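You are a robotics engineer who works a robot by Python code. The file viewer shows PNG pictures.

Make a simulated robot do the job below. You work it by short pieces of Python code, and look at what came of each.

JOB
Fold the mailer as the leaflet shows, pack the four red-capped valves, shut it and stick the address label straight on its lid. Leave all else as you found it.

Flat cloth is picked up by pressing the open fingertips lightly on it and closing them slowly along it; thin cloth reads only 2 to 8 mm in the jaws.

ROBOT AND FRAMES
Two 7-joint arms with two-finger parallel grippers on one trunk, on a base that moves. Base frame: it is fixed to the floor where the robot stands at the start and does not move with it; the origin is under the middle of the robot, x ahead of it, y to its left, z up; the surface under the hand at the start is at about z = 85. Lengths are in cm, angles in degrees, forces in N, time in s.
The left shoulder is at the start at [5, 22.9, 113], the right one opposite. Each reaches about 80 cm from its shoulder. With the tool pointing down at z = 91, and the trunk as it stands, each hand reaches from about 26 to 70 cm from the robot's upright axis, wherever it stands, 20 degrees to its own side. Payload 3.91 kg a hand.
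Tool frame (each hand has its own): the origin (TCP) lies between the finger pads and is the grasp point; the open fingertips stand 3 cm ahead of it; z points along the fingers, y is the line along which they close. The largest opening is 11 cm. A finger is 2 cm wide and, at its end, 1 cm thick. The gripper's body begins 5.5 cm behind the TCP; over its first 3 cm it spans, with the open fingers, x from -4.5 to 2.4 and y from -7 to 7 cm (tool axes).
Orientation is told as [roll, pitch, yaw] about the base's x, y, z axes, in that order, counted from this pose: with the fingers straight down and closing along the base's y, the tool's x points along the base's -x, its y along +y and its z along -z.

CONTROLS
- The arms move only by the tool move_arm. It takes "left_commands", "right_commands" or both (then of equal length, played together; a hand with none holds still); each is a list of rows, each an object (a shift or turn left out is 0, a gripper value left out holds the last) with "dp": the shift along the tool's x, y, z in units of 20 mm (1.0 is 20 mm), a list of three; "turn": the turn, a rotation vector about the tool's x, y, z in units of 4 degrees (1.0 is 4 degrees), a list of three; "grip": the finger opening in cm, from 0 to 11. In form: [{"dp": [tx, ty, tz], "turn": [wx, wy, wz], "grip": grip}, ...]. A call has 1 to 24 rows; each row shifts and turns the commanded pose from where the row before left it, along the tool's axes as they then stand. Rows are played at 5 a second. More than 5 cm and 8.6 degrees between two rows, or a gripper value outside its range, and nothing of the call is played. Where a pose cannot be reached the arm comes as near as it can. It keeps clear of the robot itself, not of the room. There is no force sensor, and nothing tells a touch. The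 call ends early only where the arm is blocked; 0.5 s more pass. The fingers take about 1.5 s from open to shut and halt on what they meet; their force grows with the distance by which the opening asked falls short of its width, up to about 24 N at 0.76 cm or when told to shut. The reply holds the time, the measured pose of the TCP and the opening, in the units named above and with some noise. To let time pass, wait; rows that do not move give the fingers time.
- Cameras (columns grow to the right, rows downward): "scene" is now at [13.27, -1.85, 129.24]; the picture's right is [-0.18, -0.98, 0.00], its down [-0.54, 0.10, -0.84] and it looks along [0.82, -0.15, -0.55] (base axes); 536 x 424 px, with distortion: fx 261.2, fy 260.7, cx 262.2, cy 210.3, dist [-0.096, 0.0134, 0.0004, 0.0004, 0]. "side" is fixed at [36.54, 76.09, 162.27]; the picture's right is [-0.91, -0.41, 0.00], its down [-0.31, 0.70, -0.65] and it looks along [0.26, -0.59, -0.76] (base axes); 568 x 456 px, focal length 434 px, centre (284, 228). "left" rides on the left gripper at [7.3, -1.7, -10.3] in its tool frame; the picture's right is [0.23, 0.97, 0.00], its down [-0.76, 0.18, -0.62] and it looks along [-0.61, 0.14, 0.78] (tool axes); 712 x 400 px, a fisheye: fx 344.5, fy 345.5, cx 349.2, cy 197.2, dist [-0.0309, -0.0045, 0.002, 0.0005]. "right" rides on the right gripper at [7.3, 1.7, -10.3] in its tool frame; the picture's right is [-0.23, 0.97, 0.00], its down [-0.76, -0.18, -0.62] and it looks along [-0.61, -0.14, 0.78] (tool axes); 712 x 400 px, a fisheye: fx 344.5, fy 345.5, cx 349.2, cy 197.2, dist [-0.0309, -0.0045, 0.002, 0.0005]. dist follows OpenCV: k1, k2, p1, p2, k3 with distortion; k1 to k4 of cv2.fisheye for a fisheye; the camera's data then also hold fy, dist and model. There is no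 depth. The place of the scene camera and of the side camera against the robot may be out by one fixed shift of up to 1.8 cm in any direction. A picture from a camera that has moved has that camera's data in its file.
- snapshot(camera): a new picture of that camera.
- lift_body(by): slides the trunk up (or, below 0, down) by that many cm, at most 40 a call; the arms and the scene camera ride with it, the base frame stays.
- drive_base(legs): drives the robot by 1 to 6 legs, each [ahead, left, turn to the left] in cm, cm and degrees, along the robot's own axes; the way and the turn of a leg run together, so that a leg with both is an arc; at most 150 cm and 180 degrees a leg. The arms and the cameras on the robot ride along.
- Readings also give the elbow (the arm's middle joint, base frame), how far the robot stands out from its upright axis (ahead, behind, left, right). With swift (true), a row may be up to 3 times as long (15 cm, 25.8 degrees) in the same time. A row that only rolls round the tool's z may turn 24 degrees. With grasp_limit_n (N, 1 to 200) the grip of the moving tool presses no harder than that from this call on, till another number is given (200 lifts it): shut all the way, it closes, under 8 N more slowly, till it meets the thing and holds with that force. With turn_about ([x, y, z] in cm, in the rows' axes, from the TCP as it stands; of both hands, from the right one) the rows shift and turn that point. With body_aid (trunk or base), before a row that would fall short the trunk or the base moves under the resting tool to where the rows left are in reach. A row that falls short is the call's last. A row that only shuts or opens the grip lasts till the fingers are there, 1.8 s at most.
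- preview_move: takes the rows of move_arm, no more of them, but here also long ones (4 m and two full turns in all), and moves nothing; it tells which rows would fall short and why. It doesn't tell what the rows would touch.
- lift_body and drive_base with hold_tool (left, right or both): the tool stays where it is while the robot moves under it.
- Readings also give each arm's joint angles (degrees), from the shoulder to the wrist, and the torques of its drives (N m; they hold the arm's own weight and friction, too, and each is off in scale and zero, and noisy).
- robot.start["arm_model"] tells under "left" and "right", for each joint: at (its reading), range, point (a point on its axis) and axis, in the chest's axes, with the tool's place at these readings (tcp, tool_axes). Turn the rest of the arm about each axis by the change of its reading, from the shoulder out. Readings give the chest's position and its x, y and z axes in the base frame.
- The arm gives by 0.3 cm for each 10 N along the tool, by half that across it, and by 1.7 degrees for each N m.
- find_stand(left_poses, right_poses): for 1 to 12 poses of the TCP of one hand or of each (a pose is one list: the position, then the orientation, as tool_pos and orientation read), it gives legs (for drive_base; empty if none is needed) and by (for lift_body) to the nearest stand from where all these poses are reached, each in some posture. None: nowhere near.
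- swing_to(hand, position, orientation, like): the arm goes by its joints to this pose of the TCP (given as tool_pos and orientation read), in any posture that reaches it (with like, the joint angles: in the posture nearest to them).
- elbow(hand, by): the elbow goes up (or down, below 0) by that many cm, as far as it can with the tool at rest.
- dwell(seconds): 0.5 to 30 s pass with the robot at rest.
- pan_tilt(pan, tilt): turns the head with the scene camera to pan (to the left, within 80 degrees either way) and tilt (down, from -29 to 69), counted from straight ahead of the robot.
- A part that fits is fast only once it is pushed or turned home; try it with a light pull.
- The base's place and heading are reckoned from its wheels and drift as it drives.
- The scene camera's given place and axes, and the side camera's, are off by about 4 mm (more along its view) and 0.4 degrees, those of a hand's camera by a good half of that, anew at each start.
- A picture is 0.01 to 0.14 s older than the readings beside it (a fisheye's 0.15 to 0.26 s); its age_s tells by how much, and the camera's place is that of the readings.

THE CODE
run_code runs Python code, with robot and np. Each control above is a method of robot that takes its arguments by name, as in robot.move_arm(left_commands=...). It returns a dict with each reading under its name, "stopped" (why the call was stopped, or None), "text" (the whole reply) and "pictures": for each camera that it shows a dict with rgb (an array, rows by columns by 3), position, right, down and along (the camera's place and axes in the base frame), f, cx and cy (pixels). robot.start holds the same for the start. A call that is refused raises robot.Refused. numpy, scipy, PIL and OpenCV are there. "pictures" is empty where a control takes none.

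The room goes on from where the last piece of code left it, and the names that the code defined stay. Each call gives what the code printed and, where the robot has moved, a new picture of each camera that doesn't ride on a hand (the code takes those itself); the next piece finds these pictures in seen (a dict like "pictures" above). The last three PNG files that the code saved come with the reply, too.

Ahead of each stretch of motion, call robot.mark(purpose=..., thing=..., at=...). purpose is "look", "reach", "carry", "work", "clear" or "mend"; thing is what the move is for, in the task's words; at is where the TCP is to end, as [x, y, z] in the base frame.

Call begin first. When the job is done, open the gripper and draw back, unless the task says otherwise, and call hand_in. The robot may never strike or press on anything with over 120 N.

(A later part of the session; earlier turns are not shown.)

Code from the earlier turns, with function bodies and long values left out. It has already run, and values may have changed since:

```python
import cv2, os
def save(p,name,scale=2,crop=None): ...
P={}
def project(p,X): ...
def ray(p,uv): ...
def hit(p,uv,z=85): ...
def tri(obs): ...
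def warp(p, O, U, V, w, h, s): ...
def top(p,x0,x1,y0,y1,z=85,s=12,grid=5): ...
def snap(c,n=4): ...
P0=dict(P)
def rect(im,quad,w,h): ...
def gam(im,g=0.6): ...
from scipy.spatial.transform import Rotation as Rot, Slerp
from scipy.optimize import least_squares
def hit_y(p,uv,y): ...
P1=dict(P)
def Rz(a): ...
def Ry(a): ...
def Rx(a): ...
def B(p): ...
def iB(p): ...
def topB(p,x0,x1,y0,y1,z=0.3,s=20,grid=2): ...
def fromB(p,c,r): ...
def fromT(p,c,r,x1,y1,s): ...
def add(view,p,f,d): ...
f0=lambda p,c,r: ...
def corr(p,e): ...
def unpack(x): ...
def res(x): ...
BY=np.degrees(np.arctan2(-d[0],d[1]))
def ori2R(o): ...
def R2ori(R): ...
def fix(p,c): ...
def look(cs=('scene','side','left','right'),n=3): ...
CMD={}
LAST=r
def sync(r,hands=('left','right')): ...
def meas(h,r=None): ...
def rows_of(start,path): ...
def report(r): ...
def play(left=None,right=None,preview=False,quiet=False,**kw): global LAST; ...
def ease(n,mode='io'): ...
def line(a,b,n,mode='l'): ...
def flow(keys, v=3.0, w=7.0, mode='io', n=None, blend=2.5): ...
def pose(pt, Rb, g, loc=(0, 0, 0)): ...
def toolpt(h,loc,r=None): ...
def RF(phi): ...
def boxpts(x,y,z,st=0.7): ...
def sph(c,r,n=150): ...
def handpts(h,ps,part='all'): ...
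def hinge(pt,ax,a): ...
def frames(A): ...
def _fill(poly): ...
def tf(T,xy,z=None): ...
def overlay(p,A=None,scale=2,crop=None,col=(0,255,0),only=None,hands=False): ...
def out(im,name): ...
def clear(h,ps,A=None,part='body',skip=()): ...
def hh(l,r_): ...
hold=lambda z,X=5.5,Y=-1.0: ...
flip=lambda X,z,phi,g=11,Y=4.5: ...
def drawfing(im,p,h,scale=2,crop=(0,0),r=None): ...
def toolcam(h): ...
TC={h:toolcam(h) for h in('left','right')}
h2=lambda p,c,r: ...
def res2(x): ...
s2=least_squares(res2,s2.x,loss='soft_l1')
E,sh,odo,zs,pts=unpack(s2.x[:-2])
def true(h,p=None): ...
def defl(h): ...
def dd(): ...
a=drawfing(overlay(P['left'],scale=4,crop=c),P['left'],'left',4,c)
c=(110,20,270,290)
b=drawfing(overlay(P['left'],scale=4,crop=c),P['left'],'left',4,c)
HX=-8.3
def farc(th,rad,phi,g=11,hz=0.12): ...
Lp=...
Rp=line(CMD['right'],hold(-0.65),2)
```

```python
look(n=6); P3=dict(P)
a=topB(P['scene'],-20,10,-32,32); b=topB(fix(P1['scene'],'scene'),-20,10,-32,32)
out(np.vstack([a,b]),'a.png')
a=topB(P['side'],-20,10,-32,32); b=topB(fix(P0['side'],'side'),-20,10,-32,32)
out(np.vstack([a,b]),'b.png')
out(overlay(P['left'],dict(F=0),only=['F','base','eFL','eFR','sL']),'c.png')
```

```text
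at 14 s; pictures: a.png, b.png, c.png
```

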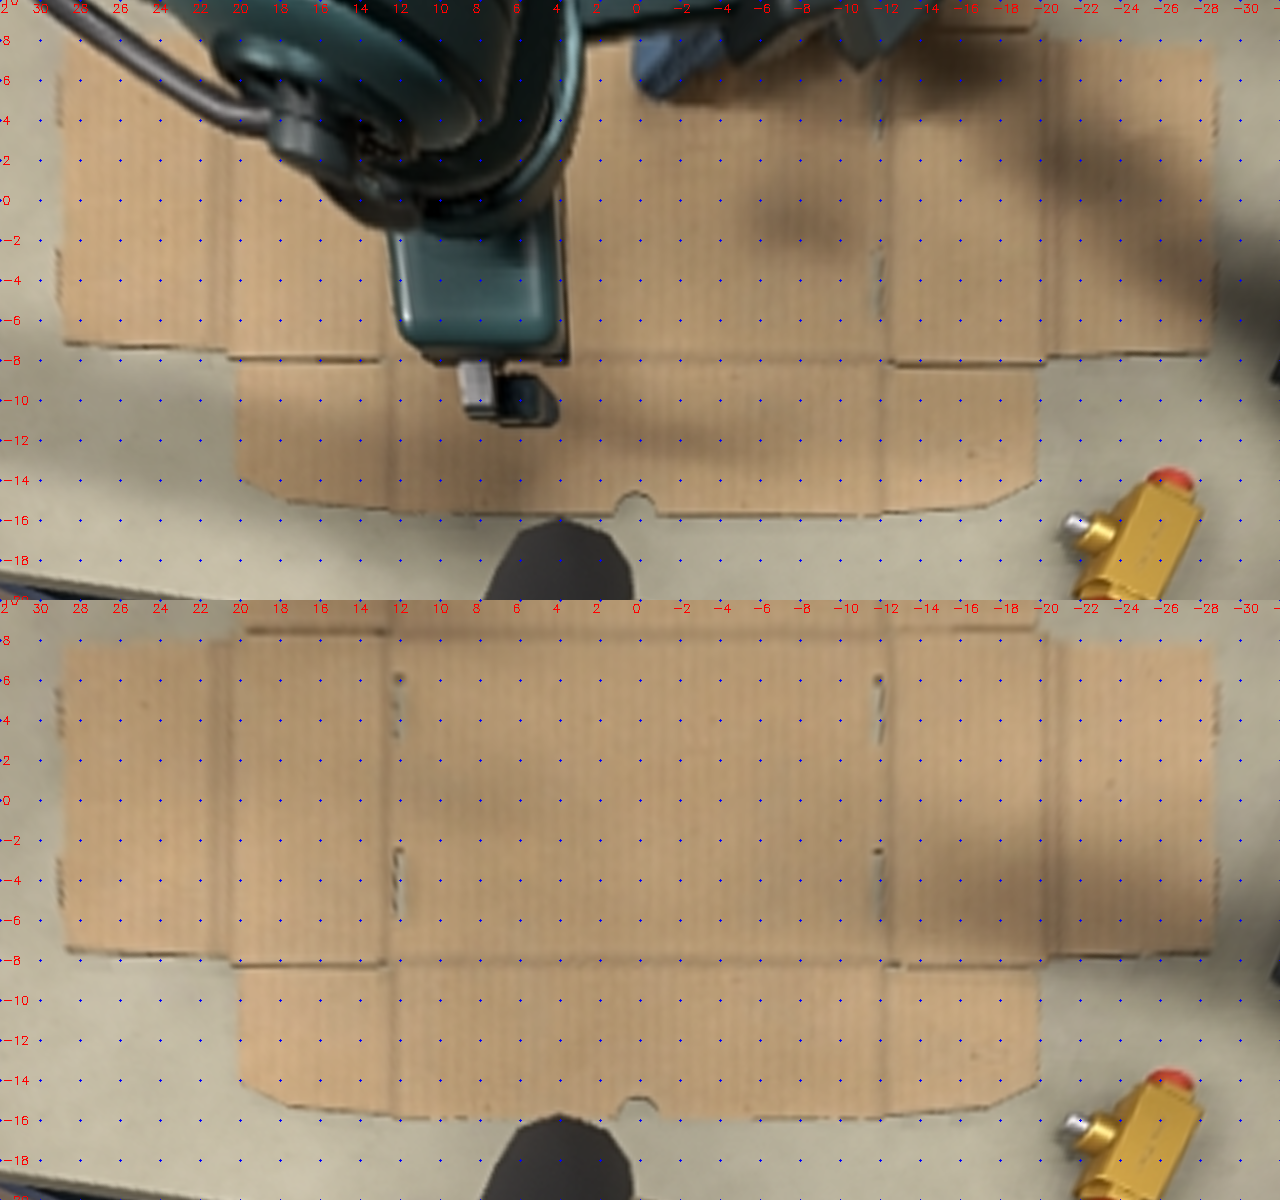

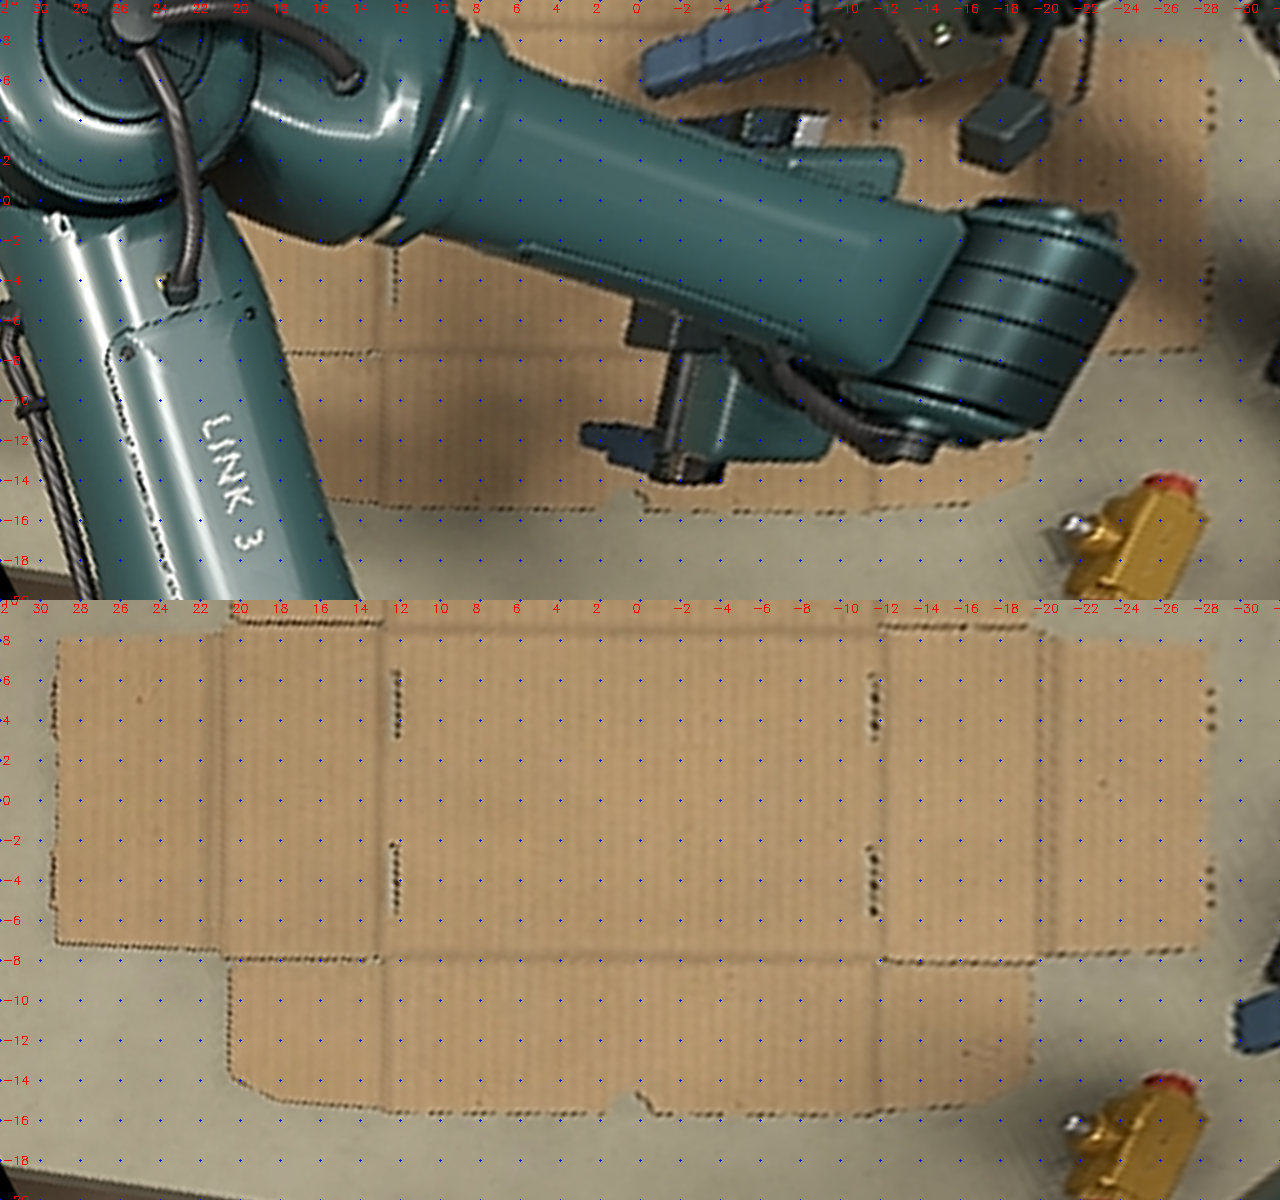

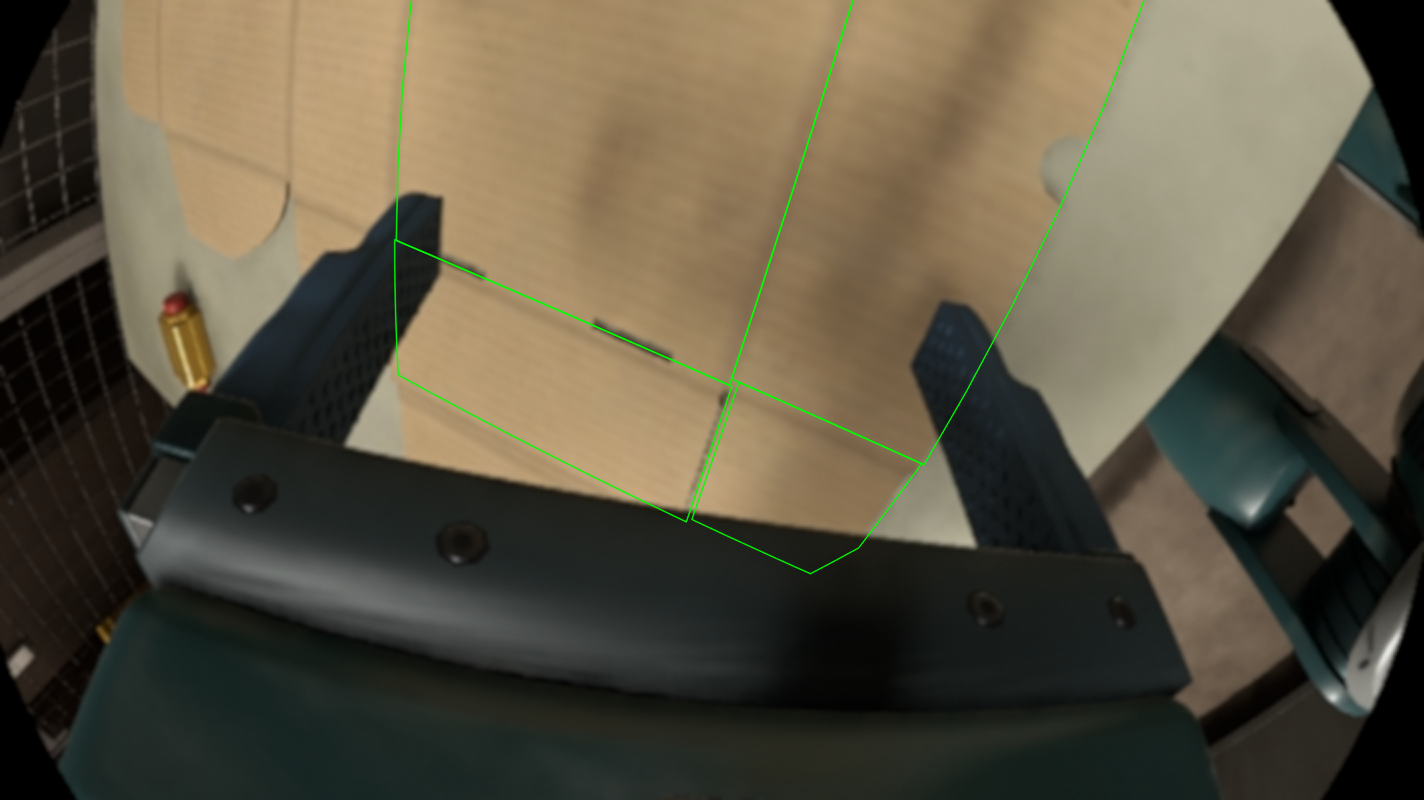

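```python
AM=robot.start['arm_model']
def fk(h,q):
    m=AM[h]; T=np.eye(4); ax=[];pt=[]
    for a,p_,q0,qi in zip(m['axis'],m['point'],m['at'],q):
        a=np.array(a)/np.linalg.norm(a); ax.append(T[:3,:3]@a); pt.append(T[:3,:3]@np.array(p_)+T[:3,3]); T=T@hinge(p_,a,qi-q0)
    return T[:3,:3]@np.array(m['tcp'])+T[:3,3],T[:3,:3]@np.array(m['tool_axes']).T,np.array(ax),np.array(pt)
def jac(h,q,loc=(0,0,0)):
    p,R,ax,pt=fk(h,q); x=p+R@np.array(loc,float)
    return np.vstack([np.cross(ax,x-pt).T/100,ax.T])
q=[87,24,-98,120,-98,83,6]
dt=np.array([8.38,1.57,3.28,-0.14,-0.76,-0.14,-0.11])-[9.95,0.81,5.21,0.84,-0.11,-0.2,-0.06]
for loc in[(0,5.5,3),(0,-5.5,3),(0,0,3)]:
    J=jac('left',q,loc)[:3]; f=np.linalg.lstsq(-J.T,dt,rcond=None); print(loc,f[0],dt+J.T@f[0])
q=[66,33,-74,88,-81,59,-136]; dt=np.array([8.25,0.3,1.03,1.27,-0.47,0.64,-0.13])-[13.97,0.91,6.07,2.1,0.42,-0.4,-0.16]
J=jac('right',q,(0,-1,3))[:3]; f=np.linalg.lstsq(-J.T,dt,rcond=None); print(f[0],dt+J.T@f[0])
save(P['right'],'a.png',8,(420,0,560,110))
save(P['right'],'b.png',8,(40,200,180,310))
print(iB(P['right']['position']))
```

```text
(0, 5.5, 3) [-1.78 -0.34  8.32] [-0.19  0.25  0.15 -0.07  0.15 -0.12 -0.03]
(0, -5.5, 3) [-3.12 -0.08  7.15] [-0.03  0.06 -0.06  0.25 -0.39 -0.01 -0.06]
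(0, 0, 3) [-2.52 -0.24  7.78] [-0.09  0.13  0.07  0.12 -0.14 -0.07 -0.05]
[ 0.53 -2.99 12.46] [ 0.03 -0.03  0.    0.05 -0.19  0.07  0.02]
[-2.04 -7.81 11.9 ]
at 14 s; pictures: a.png, b.png
```

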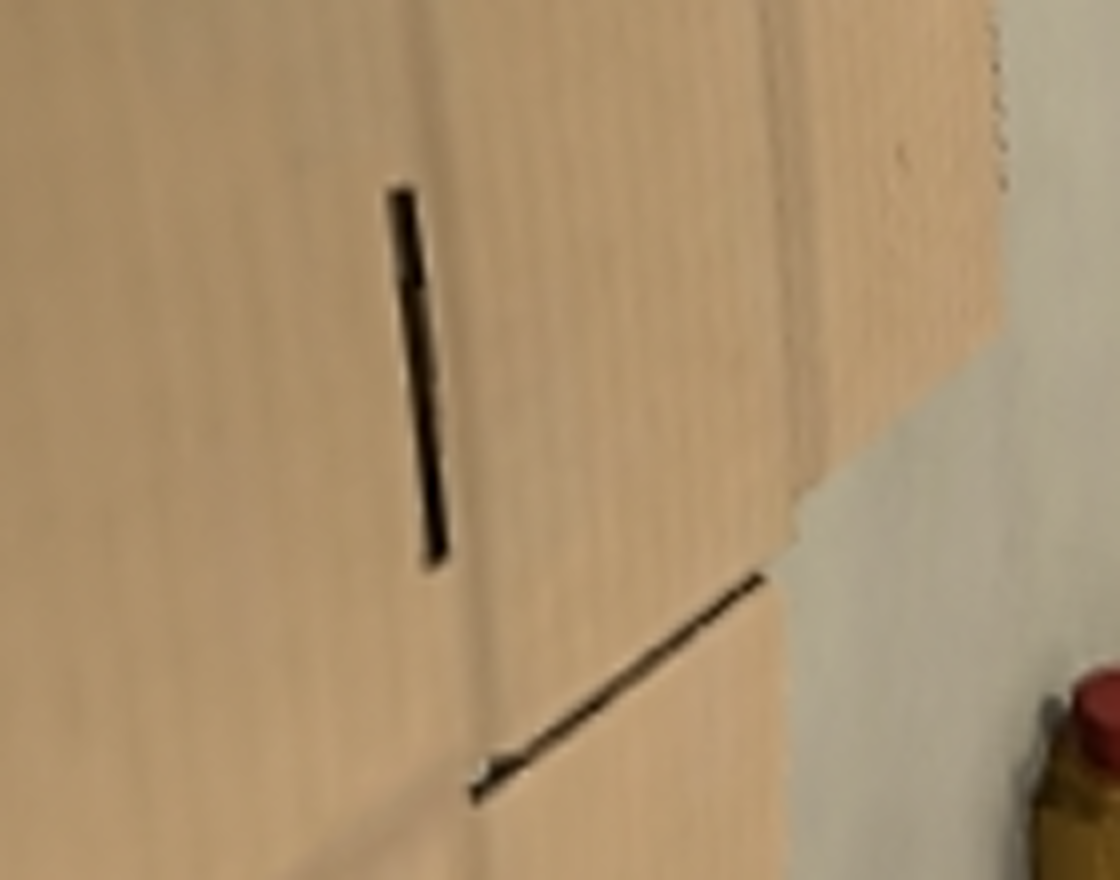

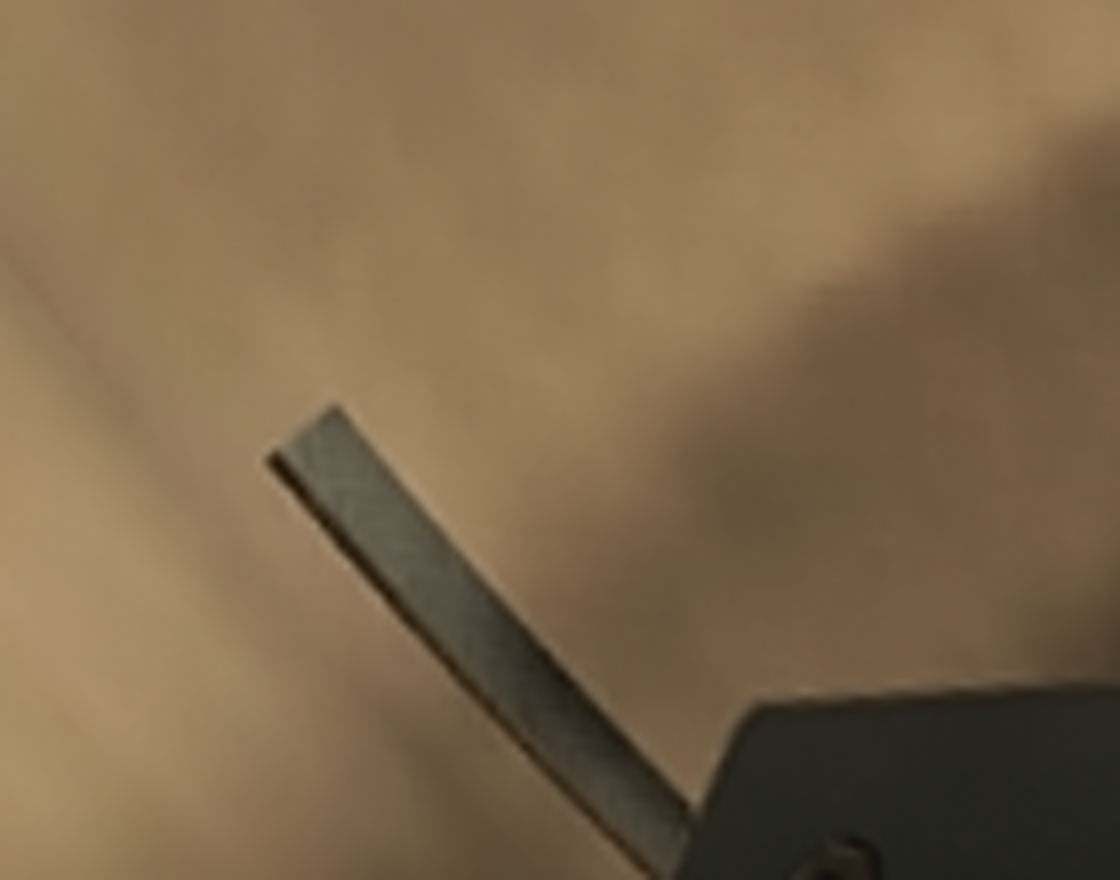

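```python
G=10.4
Lp=flow([CMD['left'],flip(-16.3,2.2,6,G),flip(-16.3,0.6,2.2,G)],v=2.0,mode='i',blend=1.0)+[flip(-16.3,0.1,2.2,G),flip(-16.3,-0.15,2.2,G),flip(-16.2,-0.15,2.2,G)]
Rp=line(CMD['right'],hold(-1.0),4)
robot.mark(purpose='mend',thing="the mailer's front wall",at=list(map(float,Lp[-1][0])))
play(Lp,Rp); dd(); tq0=np.array(LAST['left_joint torques']); tqr0=np.array(LAST['right_joint torques']); look(); Pa=dict(P)
play(line(CMD['left'],flip(-15.15,-0.15,2.2,G),4)); dd(); look()
def force(h,t0,loc):
    J=jac(h,LAST[h+'_joint angles'],loc)[:3]; return np.linalg.lstsq(-J.T,np.array(LAST[h+'_joint torques'])-t0,rcond=None)[0]
print(force('left',tq0,(0,5.2,3)),force('right',tqr0,(0,-1,3)))
c=(400,20,560,290); out(gam(np.hstack([overlay(Pa['left'],scale=4,crop=c,only=[]),overlay(P['left'],scale=4,crop=c,only=[])]),.8),'a.png')
```

```text
t 15.8 stopped None chest z 112.69
  left box [-11.11   4.61   3.2 ] err [0.01 0.11 0.15] rot err [-0.2   0.4   0.06] gap 10.43 q [ 87.  24. -98. 120. -99.  83.   7.] elb [-10.  34.  26.]
  right box [ 5.6  -2.41  2.97] err [ 0.1  -0.14  1.07] rot err [ 0.8  -0.5  -0.04] gap 0.01 q [  65.   33.  -74.   88.  -82.   58. -136.] elb [-14. -38.  17.]
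left defl [-0.14  0.07  0.01] [-0.16  0.46  0.1 ] tq [8.98, 0.37, 4.89, -0.9, -0.68, -0.17, -0.03]
right defl [-0.04 -0.04  0.92] [ 0.94 -0.6  -0.12] tq [5.61, 0.29, -1.22, 0.84, -0.71, 1.15, -0.07]
t 16.8 stopped None chest z 112.67
  left box [-10.61   4.58   3.11] err [-0.54  0.08  0.06] rot err [ 0.    0.7  -0.04] gap 10.56 q [ 87.  24. -98. 119. -98.  83.   5.] elb [-10.  34.  26.]
  right box [ 5.59 -2.4   2.99] err [ 0.09 -0.13  1.09] rot err [ 0.8  -0.7  -0.14] gap 0.01 q [  65.   33.  -74.   88.  -82.   58. -136.] elb [-14. -37.  17.]
left defl [-0.39 -0.09 -0.05] [-0.16  0.76 -0.03] tq [11.52, 1.44, 5.1, -4.18, -2.55, -0.21, -0.1]
right defl [ 0.01 -0.12  1.06] [ 0.96 -0.81 -0.15] tq [5.85, 0.01, -1.09, 1.31, -0.54, 1.25, -0.07]
[-9.16  0.83  2.24] [ 1.06  0.07 -1.05]
at 17 s; pictures: scene, side, a.png
```

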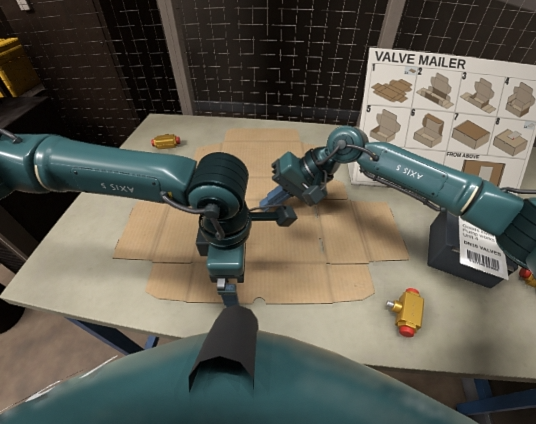

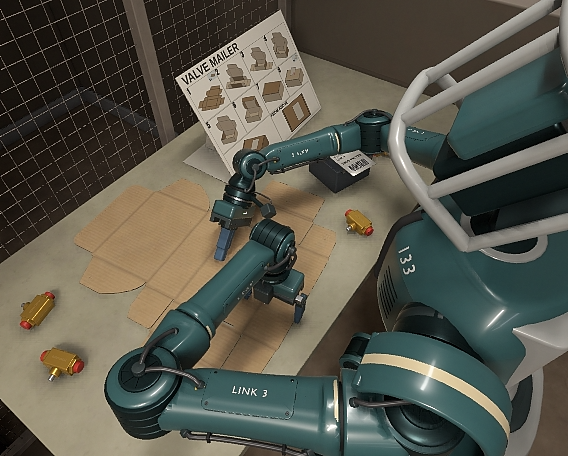

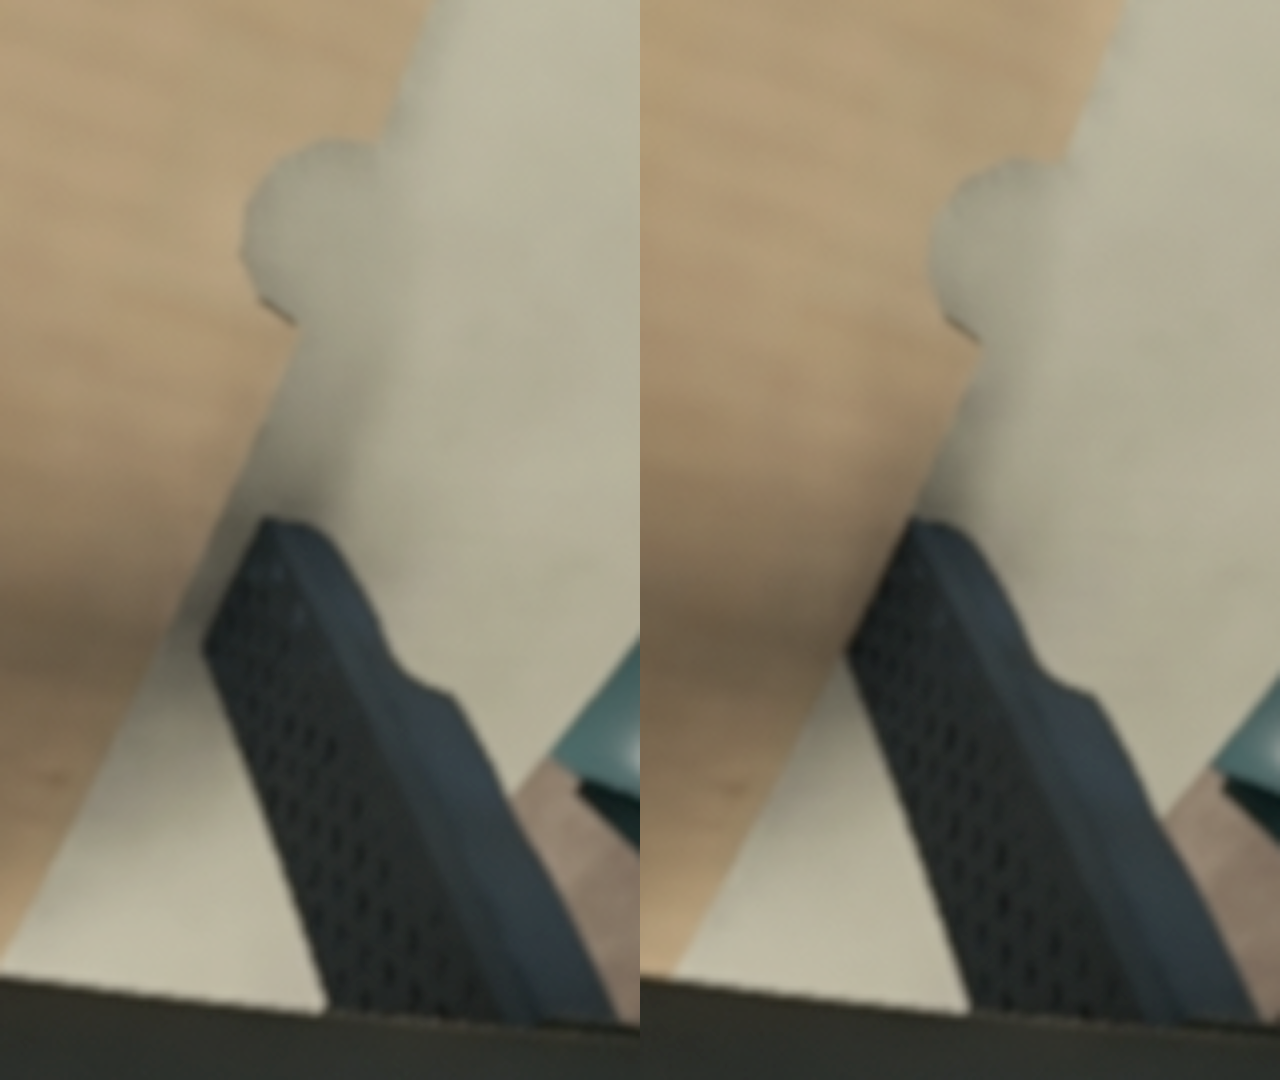

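```python
HX=-8.05
Lp=[farc(t,7.1,2.2+0.3*t,G) for t in(0,2.5,6,11,17,22)]
robot.mark(purpose='work',thing="fold up the mailer's front wall",at=list(map(float,Lp[-1][0])))
play(Lp); dd(); look(); print(force('left',tq0,(0,5.2,3)))
out(overlay(P['left'],dict(F=22),only=['F','base','eFL','eFR']),'a.png');out(overlay(P['scene'],dict(F=22),3,(90,120,440,340)),'b.png')
```

```text
t 18.5 stopped None chest z 112.59
  left box [-10.03   4.61   6.47] err [-0.07  0.11 -0.07] rot err [-0.3  -0.1  -0.24] gap 10.38 q [  91.   24.  -96.  123. -101.   86.    9.] elb [-10.  34.  28.]
  right box [ 5.63 -2.25  3.01] err [0.13 0.02 1.11] rot err [ 0.8  -0.6  -0.24] gap 0.01 q [  65.   33.  -74.   88.  -82.   58. -136.] elb [-15. -38.  17.]
left defl [ 0.04 -0.04 -0.14] [-0.38 -0.04 -0.17] tq [9.85, 0.43, 5.1, 0.1, -0.25, -0.25, 0.05]
right defl [ 0.17 -0.    1.  ] [ 0.95 -0.78 -0.12] tq [5.6, 0.45, -1.6, 0.99, -0.48, 1.31, -0.16]
[ 2.01 -1.68 -4.11]
at 18 s; pictures: scene, side, a.png, b.png
```

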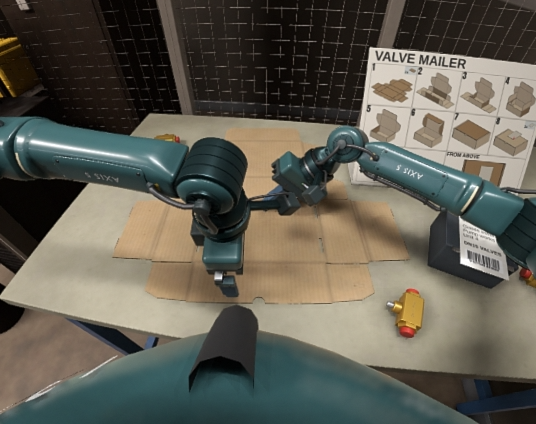

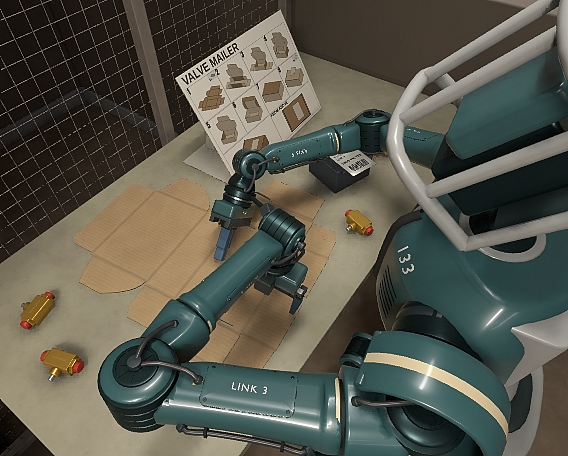

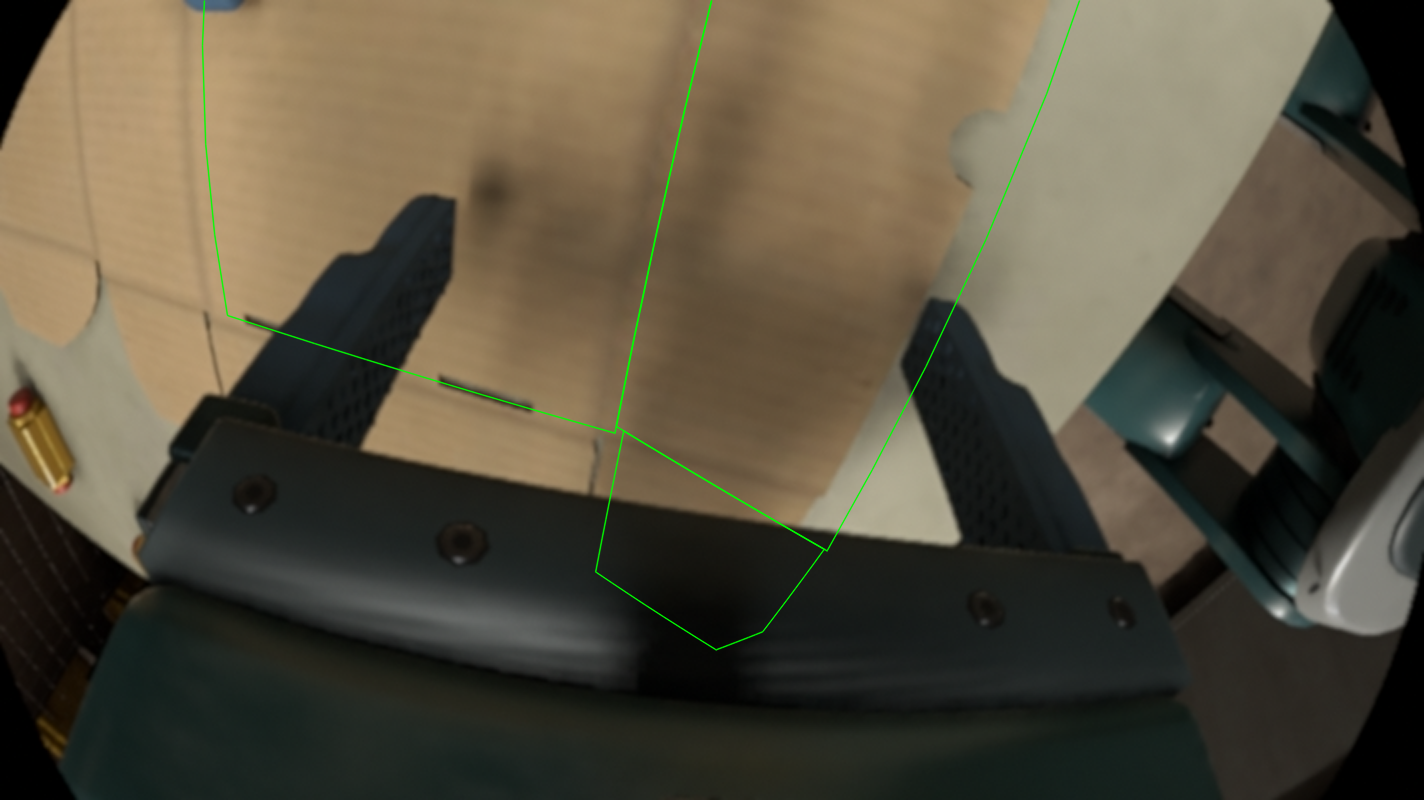

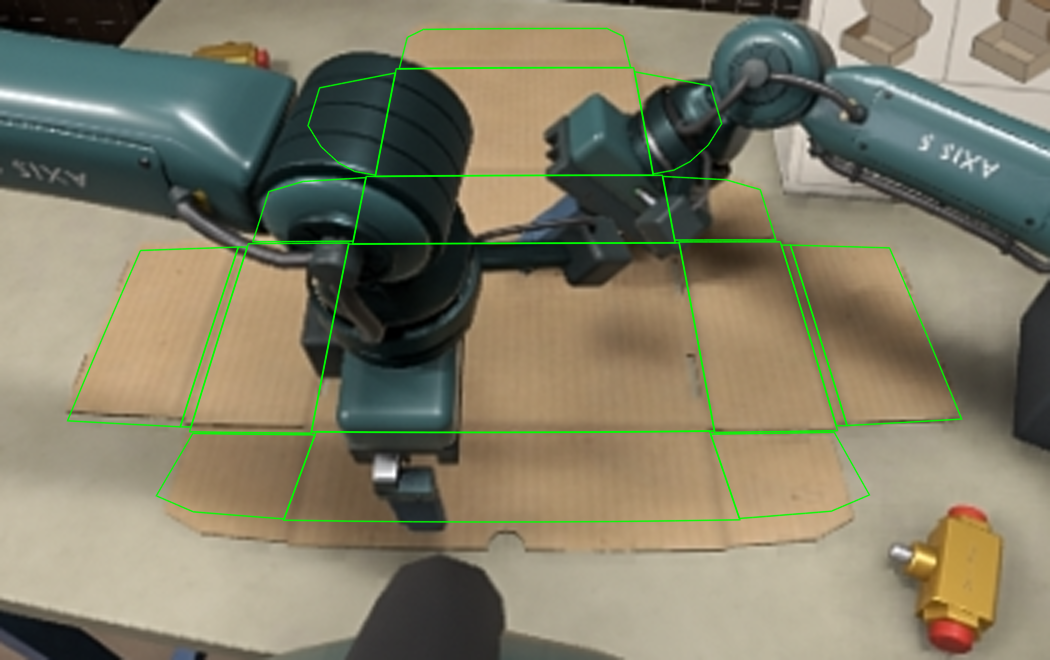

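```python
look(n=8)
from scipy.ndimage import map_coordinates
def prof(p,a,b,along,n=60,z=0.3):
    pts=np.linspace(np.r_[a,z],np.r_[b,z],n); acc=[]
    for s_ in np.linspace(-1,1,15):
        uv=project(p,B(pts+s_*np.r_[along,0])); acc.append([map_coordinates(p['rgb'][...,k].astype(float),uv.T[::-1],order=1) for k in range(3)])
    return pts,np.mean(acc,0).T
print(iB(P['right']['position']))
pts,v=prof(P['right'],(4,-11.3),(4,-12.7),(0.6,0),36)
for a,b in zip(pts[:,1],v): print(round(a,2),b.round())
def shift(a,b,box):
    A=cv2.cvtColor(topB(a,*box,grid=0),cv2.COLOR_RGB2GRAY).astype(np.float32); Bb=cv2.cvtColor(topB(b,*box,grid=0),cv2.COLOR_RGB2GRAY).astype(np.float32)
    hp=lambda I:cv2.GaussianBlur(I,(0,0),1.5)-cv2.GaussianBlur(I,(0,0),10)
    _,M=cv2.findTransformECC(hp(A),hp(Bb),np.eye(2,3,dtype=np.float32),cv2.MOTION_TRANSLATION); return -M[::-1,2]/20
for nm,box in[('valve',(-22,-12,-29,-20.5)),('rwing',(-10,-5,-30,-18)),('lwing',(-10,-5,18,30)),('notch',(-17,-13,-3,2))]:
    print(nm,shift(fix(P1['scene'],'scene'),P3['scene'],box),shift(fix(P1['scene'],'scene'),P['scene'],box))
```

```text
[-1.97 -7.96 11.74]
-11.3 [142. 115.  83.]
-11.34 [142. 116.  83.]
-11.38 [143. 116.  84.]
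-11.42 [144. 117.  85.]
-11.46 [145. 118.  85.]
-11.5 [146. 119.  86.]
-11.54 [147. 120.  87.]
-11.58 [148. 121.  88.]
-11.62 [149. 122.  89.]
-11.66 [150. 123.  89.]
-11.7 [151. 124.  92.]
-11.74 [153. 129.  98.]
-11.78 [131. 112.  87.]
-11.82 [82. 70. 51.]
-11.86 [69. 62. 48.]
-11.9 [73. 68. 55.]
-11.94 [76. 72. 59.]
-11.98 [81. 76. 63.]
-12.02 [86. 81. 67.]
-12.06 [87. 83. 68.]
-12.1 [90. 84. 69.]
-12.14 [93. 86. 70.]
-12.18 [88. 78. 60.]
-12.22 [71. 57. 38.]
-12.26 [85. 66. 44.]
-12.3 [132. 110.  84.]
-12.34 [143. 119.  90.]
-12.38 [143. 117.  87.]
-12.42 [143. 116.  87.]
-12.46 [142. 116.  87.]
-12.5 [141. 115.  86.]
-12.54 [140. 114.  85.]
-12.58 [139. 113.  84.]
-12.62 [137. 112.  83.]
-12.66 [137. 112.  82.]
-12.7 [136. 111.  82.]
valve [0.01 0.01] [-0.    0.01]
rwing [0.02 0.1 ] [0.12 0.06]
Traceback (most recent call last):
  File "code22", line 17, in <module>
    print(nm,shift(fix(P1['scene'],'scene'),P3['scene'],box),shift(fix(P1['scene'],'scene'),P['scene'],box))
             ~~~~~^^^^^^^^^^^^^^^^^^^^^^^^^^^^^^^^^^^^^^^^^^
  File "code22", line 15, in shift
    _,M=cv2.findTransformECC(hp(A),hp(Bb),np.eye(2,3,dtype=np.float32),cv2.MOTION_TRANSLATION); return -M[::-1,2]/20
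        ~~~~~~~~~~~~~~~~~~~~^^^^^^^^^^^^^^^^^^^^^^^^^^^^^^^^^^^^^^^^^^^^^^^^^^^^^^^^^^^^^^^^^^
cv2.error: OpenCV(4.12.0) /io/opencv/modules/video/src/ecc.cpp:589: error: (-7:Iterations do not converge) The algorithm stopped before its convergence. The correlation is going to be minimized. Images may be uncorrelated or non-overlapped in function 'findTransformECC'
at 18 s; pictures: none, as the robot has not moved
```

```python
Lp=flow([CMD['left'],flip(-16.0,1.5,4,G),flip(-16.0,0.5,2.0,G)],v=1.5,mode='i',blend=0.6)+[flip(-16.0,0.1,2.0,G),flip(-15.9,-0.08,2.0,G),flip(-15.6,-0.08,2.0,G),flip(-15.35,-0.1,2.0,G),flip(-15.35,-0.45,2.0,G),flip(-15.35,-0.8,2.0,G)]
robot.mark(purpose='mend',thing="the mailer's front wall",at=list(map(float,Lp[-1][0])))
play(Lp); dd(); look(); Pa=dict(P); print(force('left',tq0,(0,5.2,3)),toolpt('left',(0,G/2,3)))
robot.mark(purpose='work',thing="fold up the mailer's front wall",at=list(map(float,flip(-15.3,0.9,2.0,G)[0])))
play([flip(-15.35,-0.3,2.0,G),flip(-15.35,0.3,2.0,G),flip(-15.3,0.9,2.0,G)]); dd(); look()
print(force('left',tq0,(0,5.2,3)),toolpt('left',(0,G/2,3)))
c=(425,120,505,220); out(gam(np.hstack([overlay(Pa['left'],scale=8,crop=c,only=[]),overlay(P['left'],scale=8,crop=c,only=[])]),.7),'a.png')
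```

```text
t 20.6 stopped None chest z 112.74
  left box [-10.5    4.36   3.2 ] err [-0.24 -0.14  0.82] rot err [-0.3   0.6  -0.24] gap 10.5 q [ 87.  24. -98. 118. -98.  83.   4.] elb [-10.  34.  26.]
  right box [ 5.62 -2.25  3.03] err [0.12 0.02 1.13] rot err [ 0.7  -0.8  -0.34] gap 0.01 q [  65.   33.  -74.   88.  -82.   58. -136.] elb [-14. -38.  17.]
left defl [-0.14 -0.09  0.73] [-0.5   0.56  0.02] tq [6.52, 0.93, 1.17, -3.09, -1.99, -0.4, -0.04]
right defl [ 0.14 -0.05  1.03] [ 0.99 -1.03 -0.23] tq [5.34, -0.62, -1.39, 1.8, -0.25, 1.42, -0.11]
[-4.08  1.15 15.86] [-15.62   4.37   0.07]
t 21.5 stopped None chest z 112.65
  left box [-10.36   4.61   3.94] err [-0.15  0.11 -0.14] rot err [-0.3   0.4  -0.24] gap 10.51 q [ 88.  25. -97. 119. -97.  84.   5.] elb [-10.  35.  26.]
  right box [ 5.64 -2.24  3.02] err [0.14 0.02 1.12] rot err [ 0.8  -0.8  -0.34] gap 0.01 q [  65.   33.  -74.   88.  -82.   58. -136.] elb [-14. -38.  17.]
left defl [-0.23 -0.22 -0.25] [-0.4   0.48  0.07] tq [12.23, 2.35, 6.35, -1.17, -1.25, 0.2, -0.07]
right defl [ 0.15 -0.04  1.03] [ 1.04 -0.89 -0.28] tq [5.7, 0.13, -1.45, 1.48, -0.47, 1.37, -0.1]
[-3.46 -4.37 -8.58] [-15.47   4.61   0.8 ]
at 22 s; pictures: scene, side, a.png
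```

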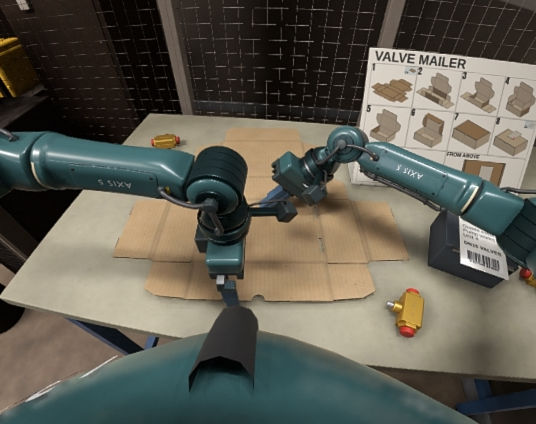

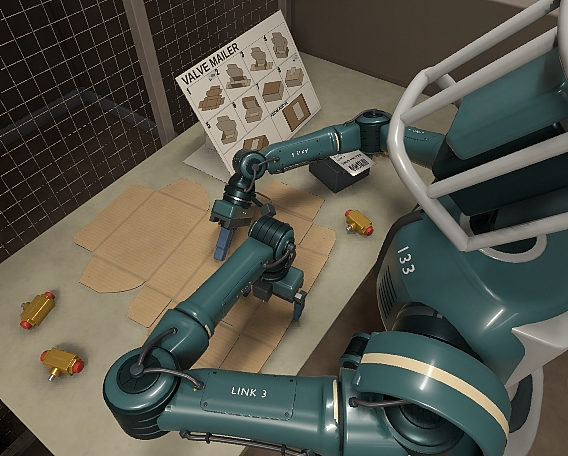

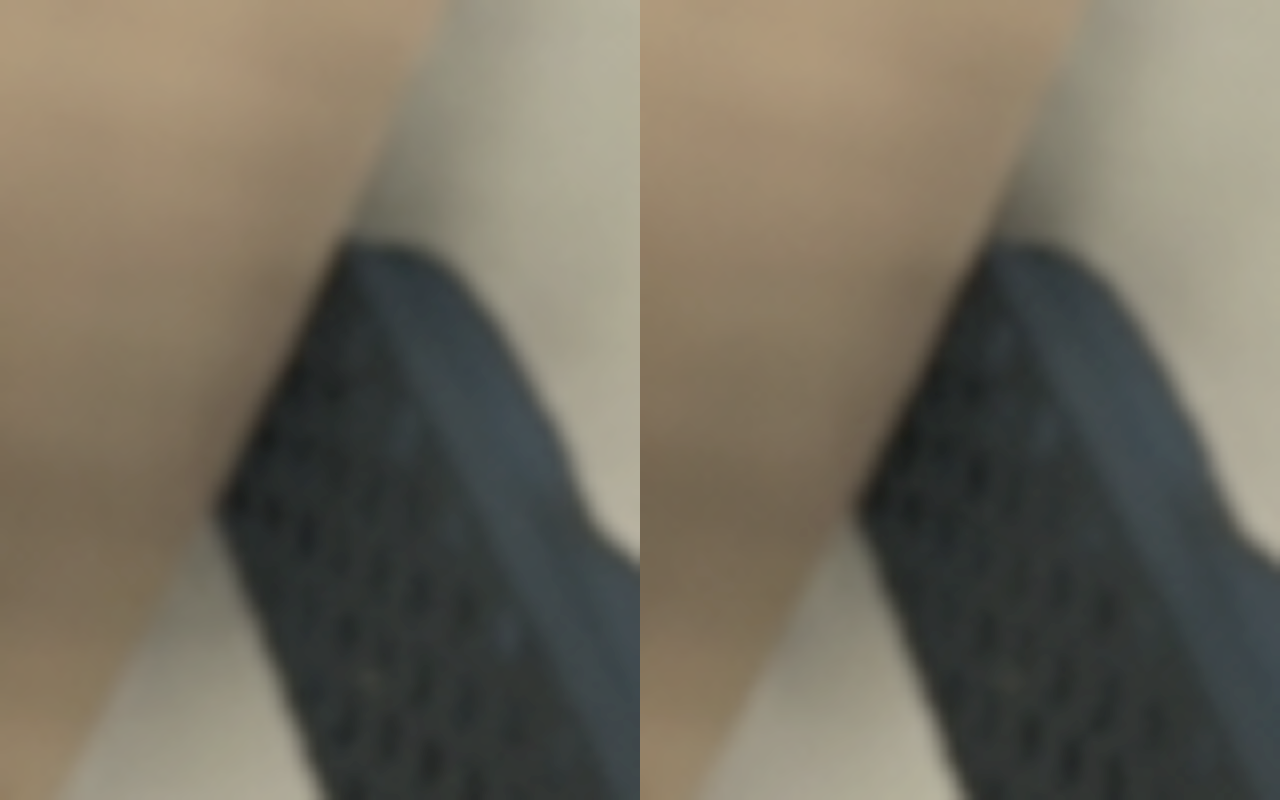

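```python
HX=-7.97
Lp=[farc(t,7.33,2+0.38*(t-6),G,0.2) for t in(10,17,25,33,41,49,56,60)]
robot.mark(purpose='work',thing="fold up the mailer's front wall",at=list(map(float,Lp[-1][0])))
play(Lp); dd(); look(); print(force('left',tq0,(0,5.2,3)))
out(overlay(P['left'],dict(F=60),only=['F','base','eFL','eFR']),'a.png');out(overlay(P['scene'],dict(F=60),3,(90,120,440,340)),'b.png')
```

```text
t 23.4 stopped None chest z 113.22
  left box [-7.78  4.51 11.34] err [0.2  0.01 0.03] rot err [ 0.   -0.08  0.16] gap 10.4 q [  97.   24.  -95.  127. -108.   90.   14.] elb [-11.  34.  32.]
  right box [ 5.67 -2.23  3.01] err [0.17 0.03 1.11] rot err [ 0.8  -0.7  -0.24] gap 0.01 q [  65.   33.  -74.   88.  -82.   58. -137.] elb [-15. -38.  17.]
left defl [ 0.13  0.05 -0.11] [-0.24 -0.12  0.31] tq [9.82, 0.27, 5.2, -0.3, -0.51, 0.04, 0.01]
right defl [0.23 0.01 1.02] [ 1.01 -0.83 -0.21] tq [5.89, 0.15, -1.41, 0.94, -0.48, 1.37, -0.14]
[ 1.68 -1.29 -3.39]
at 23 s; pictures: scene, side, a.png, b.png
```

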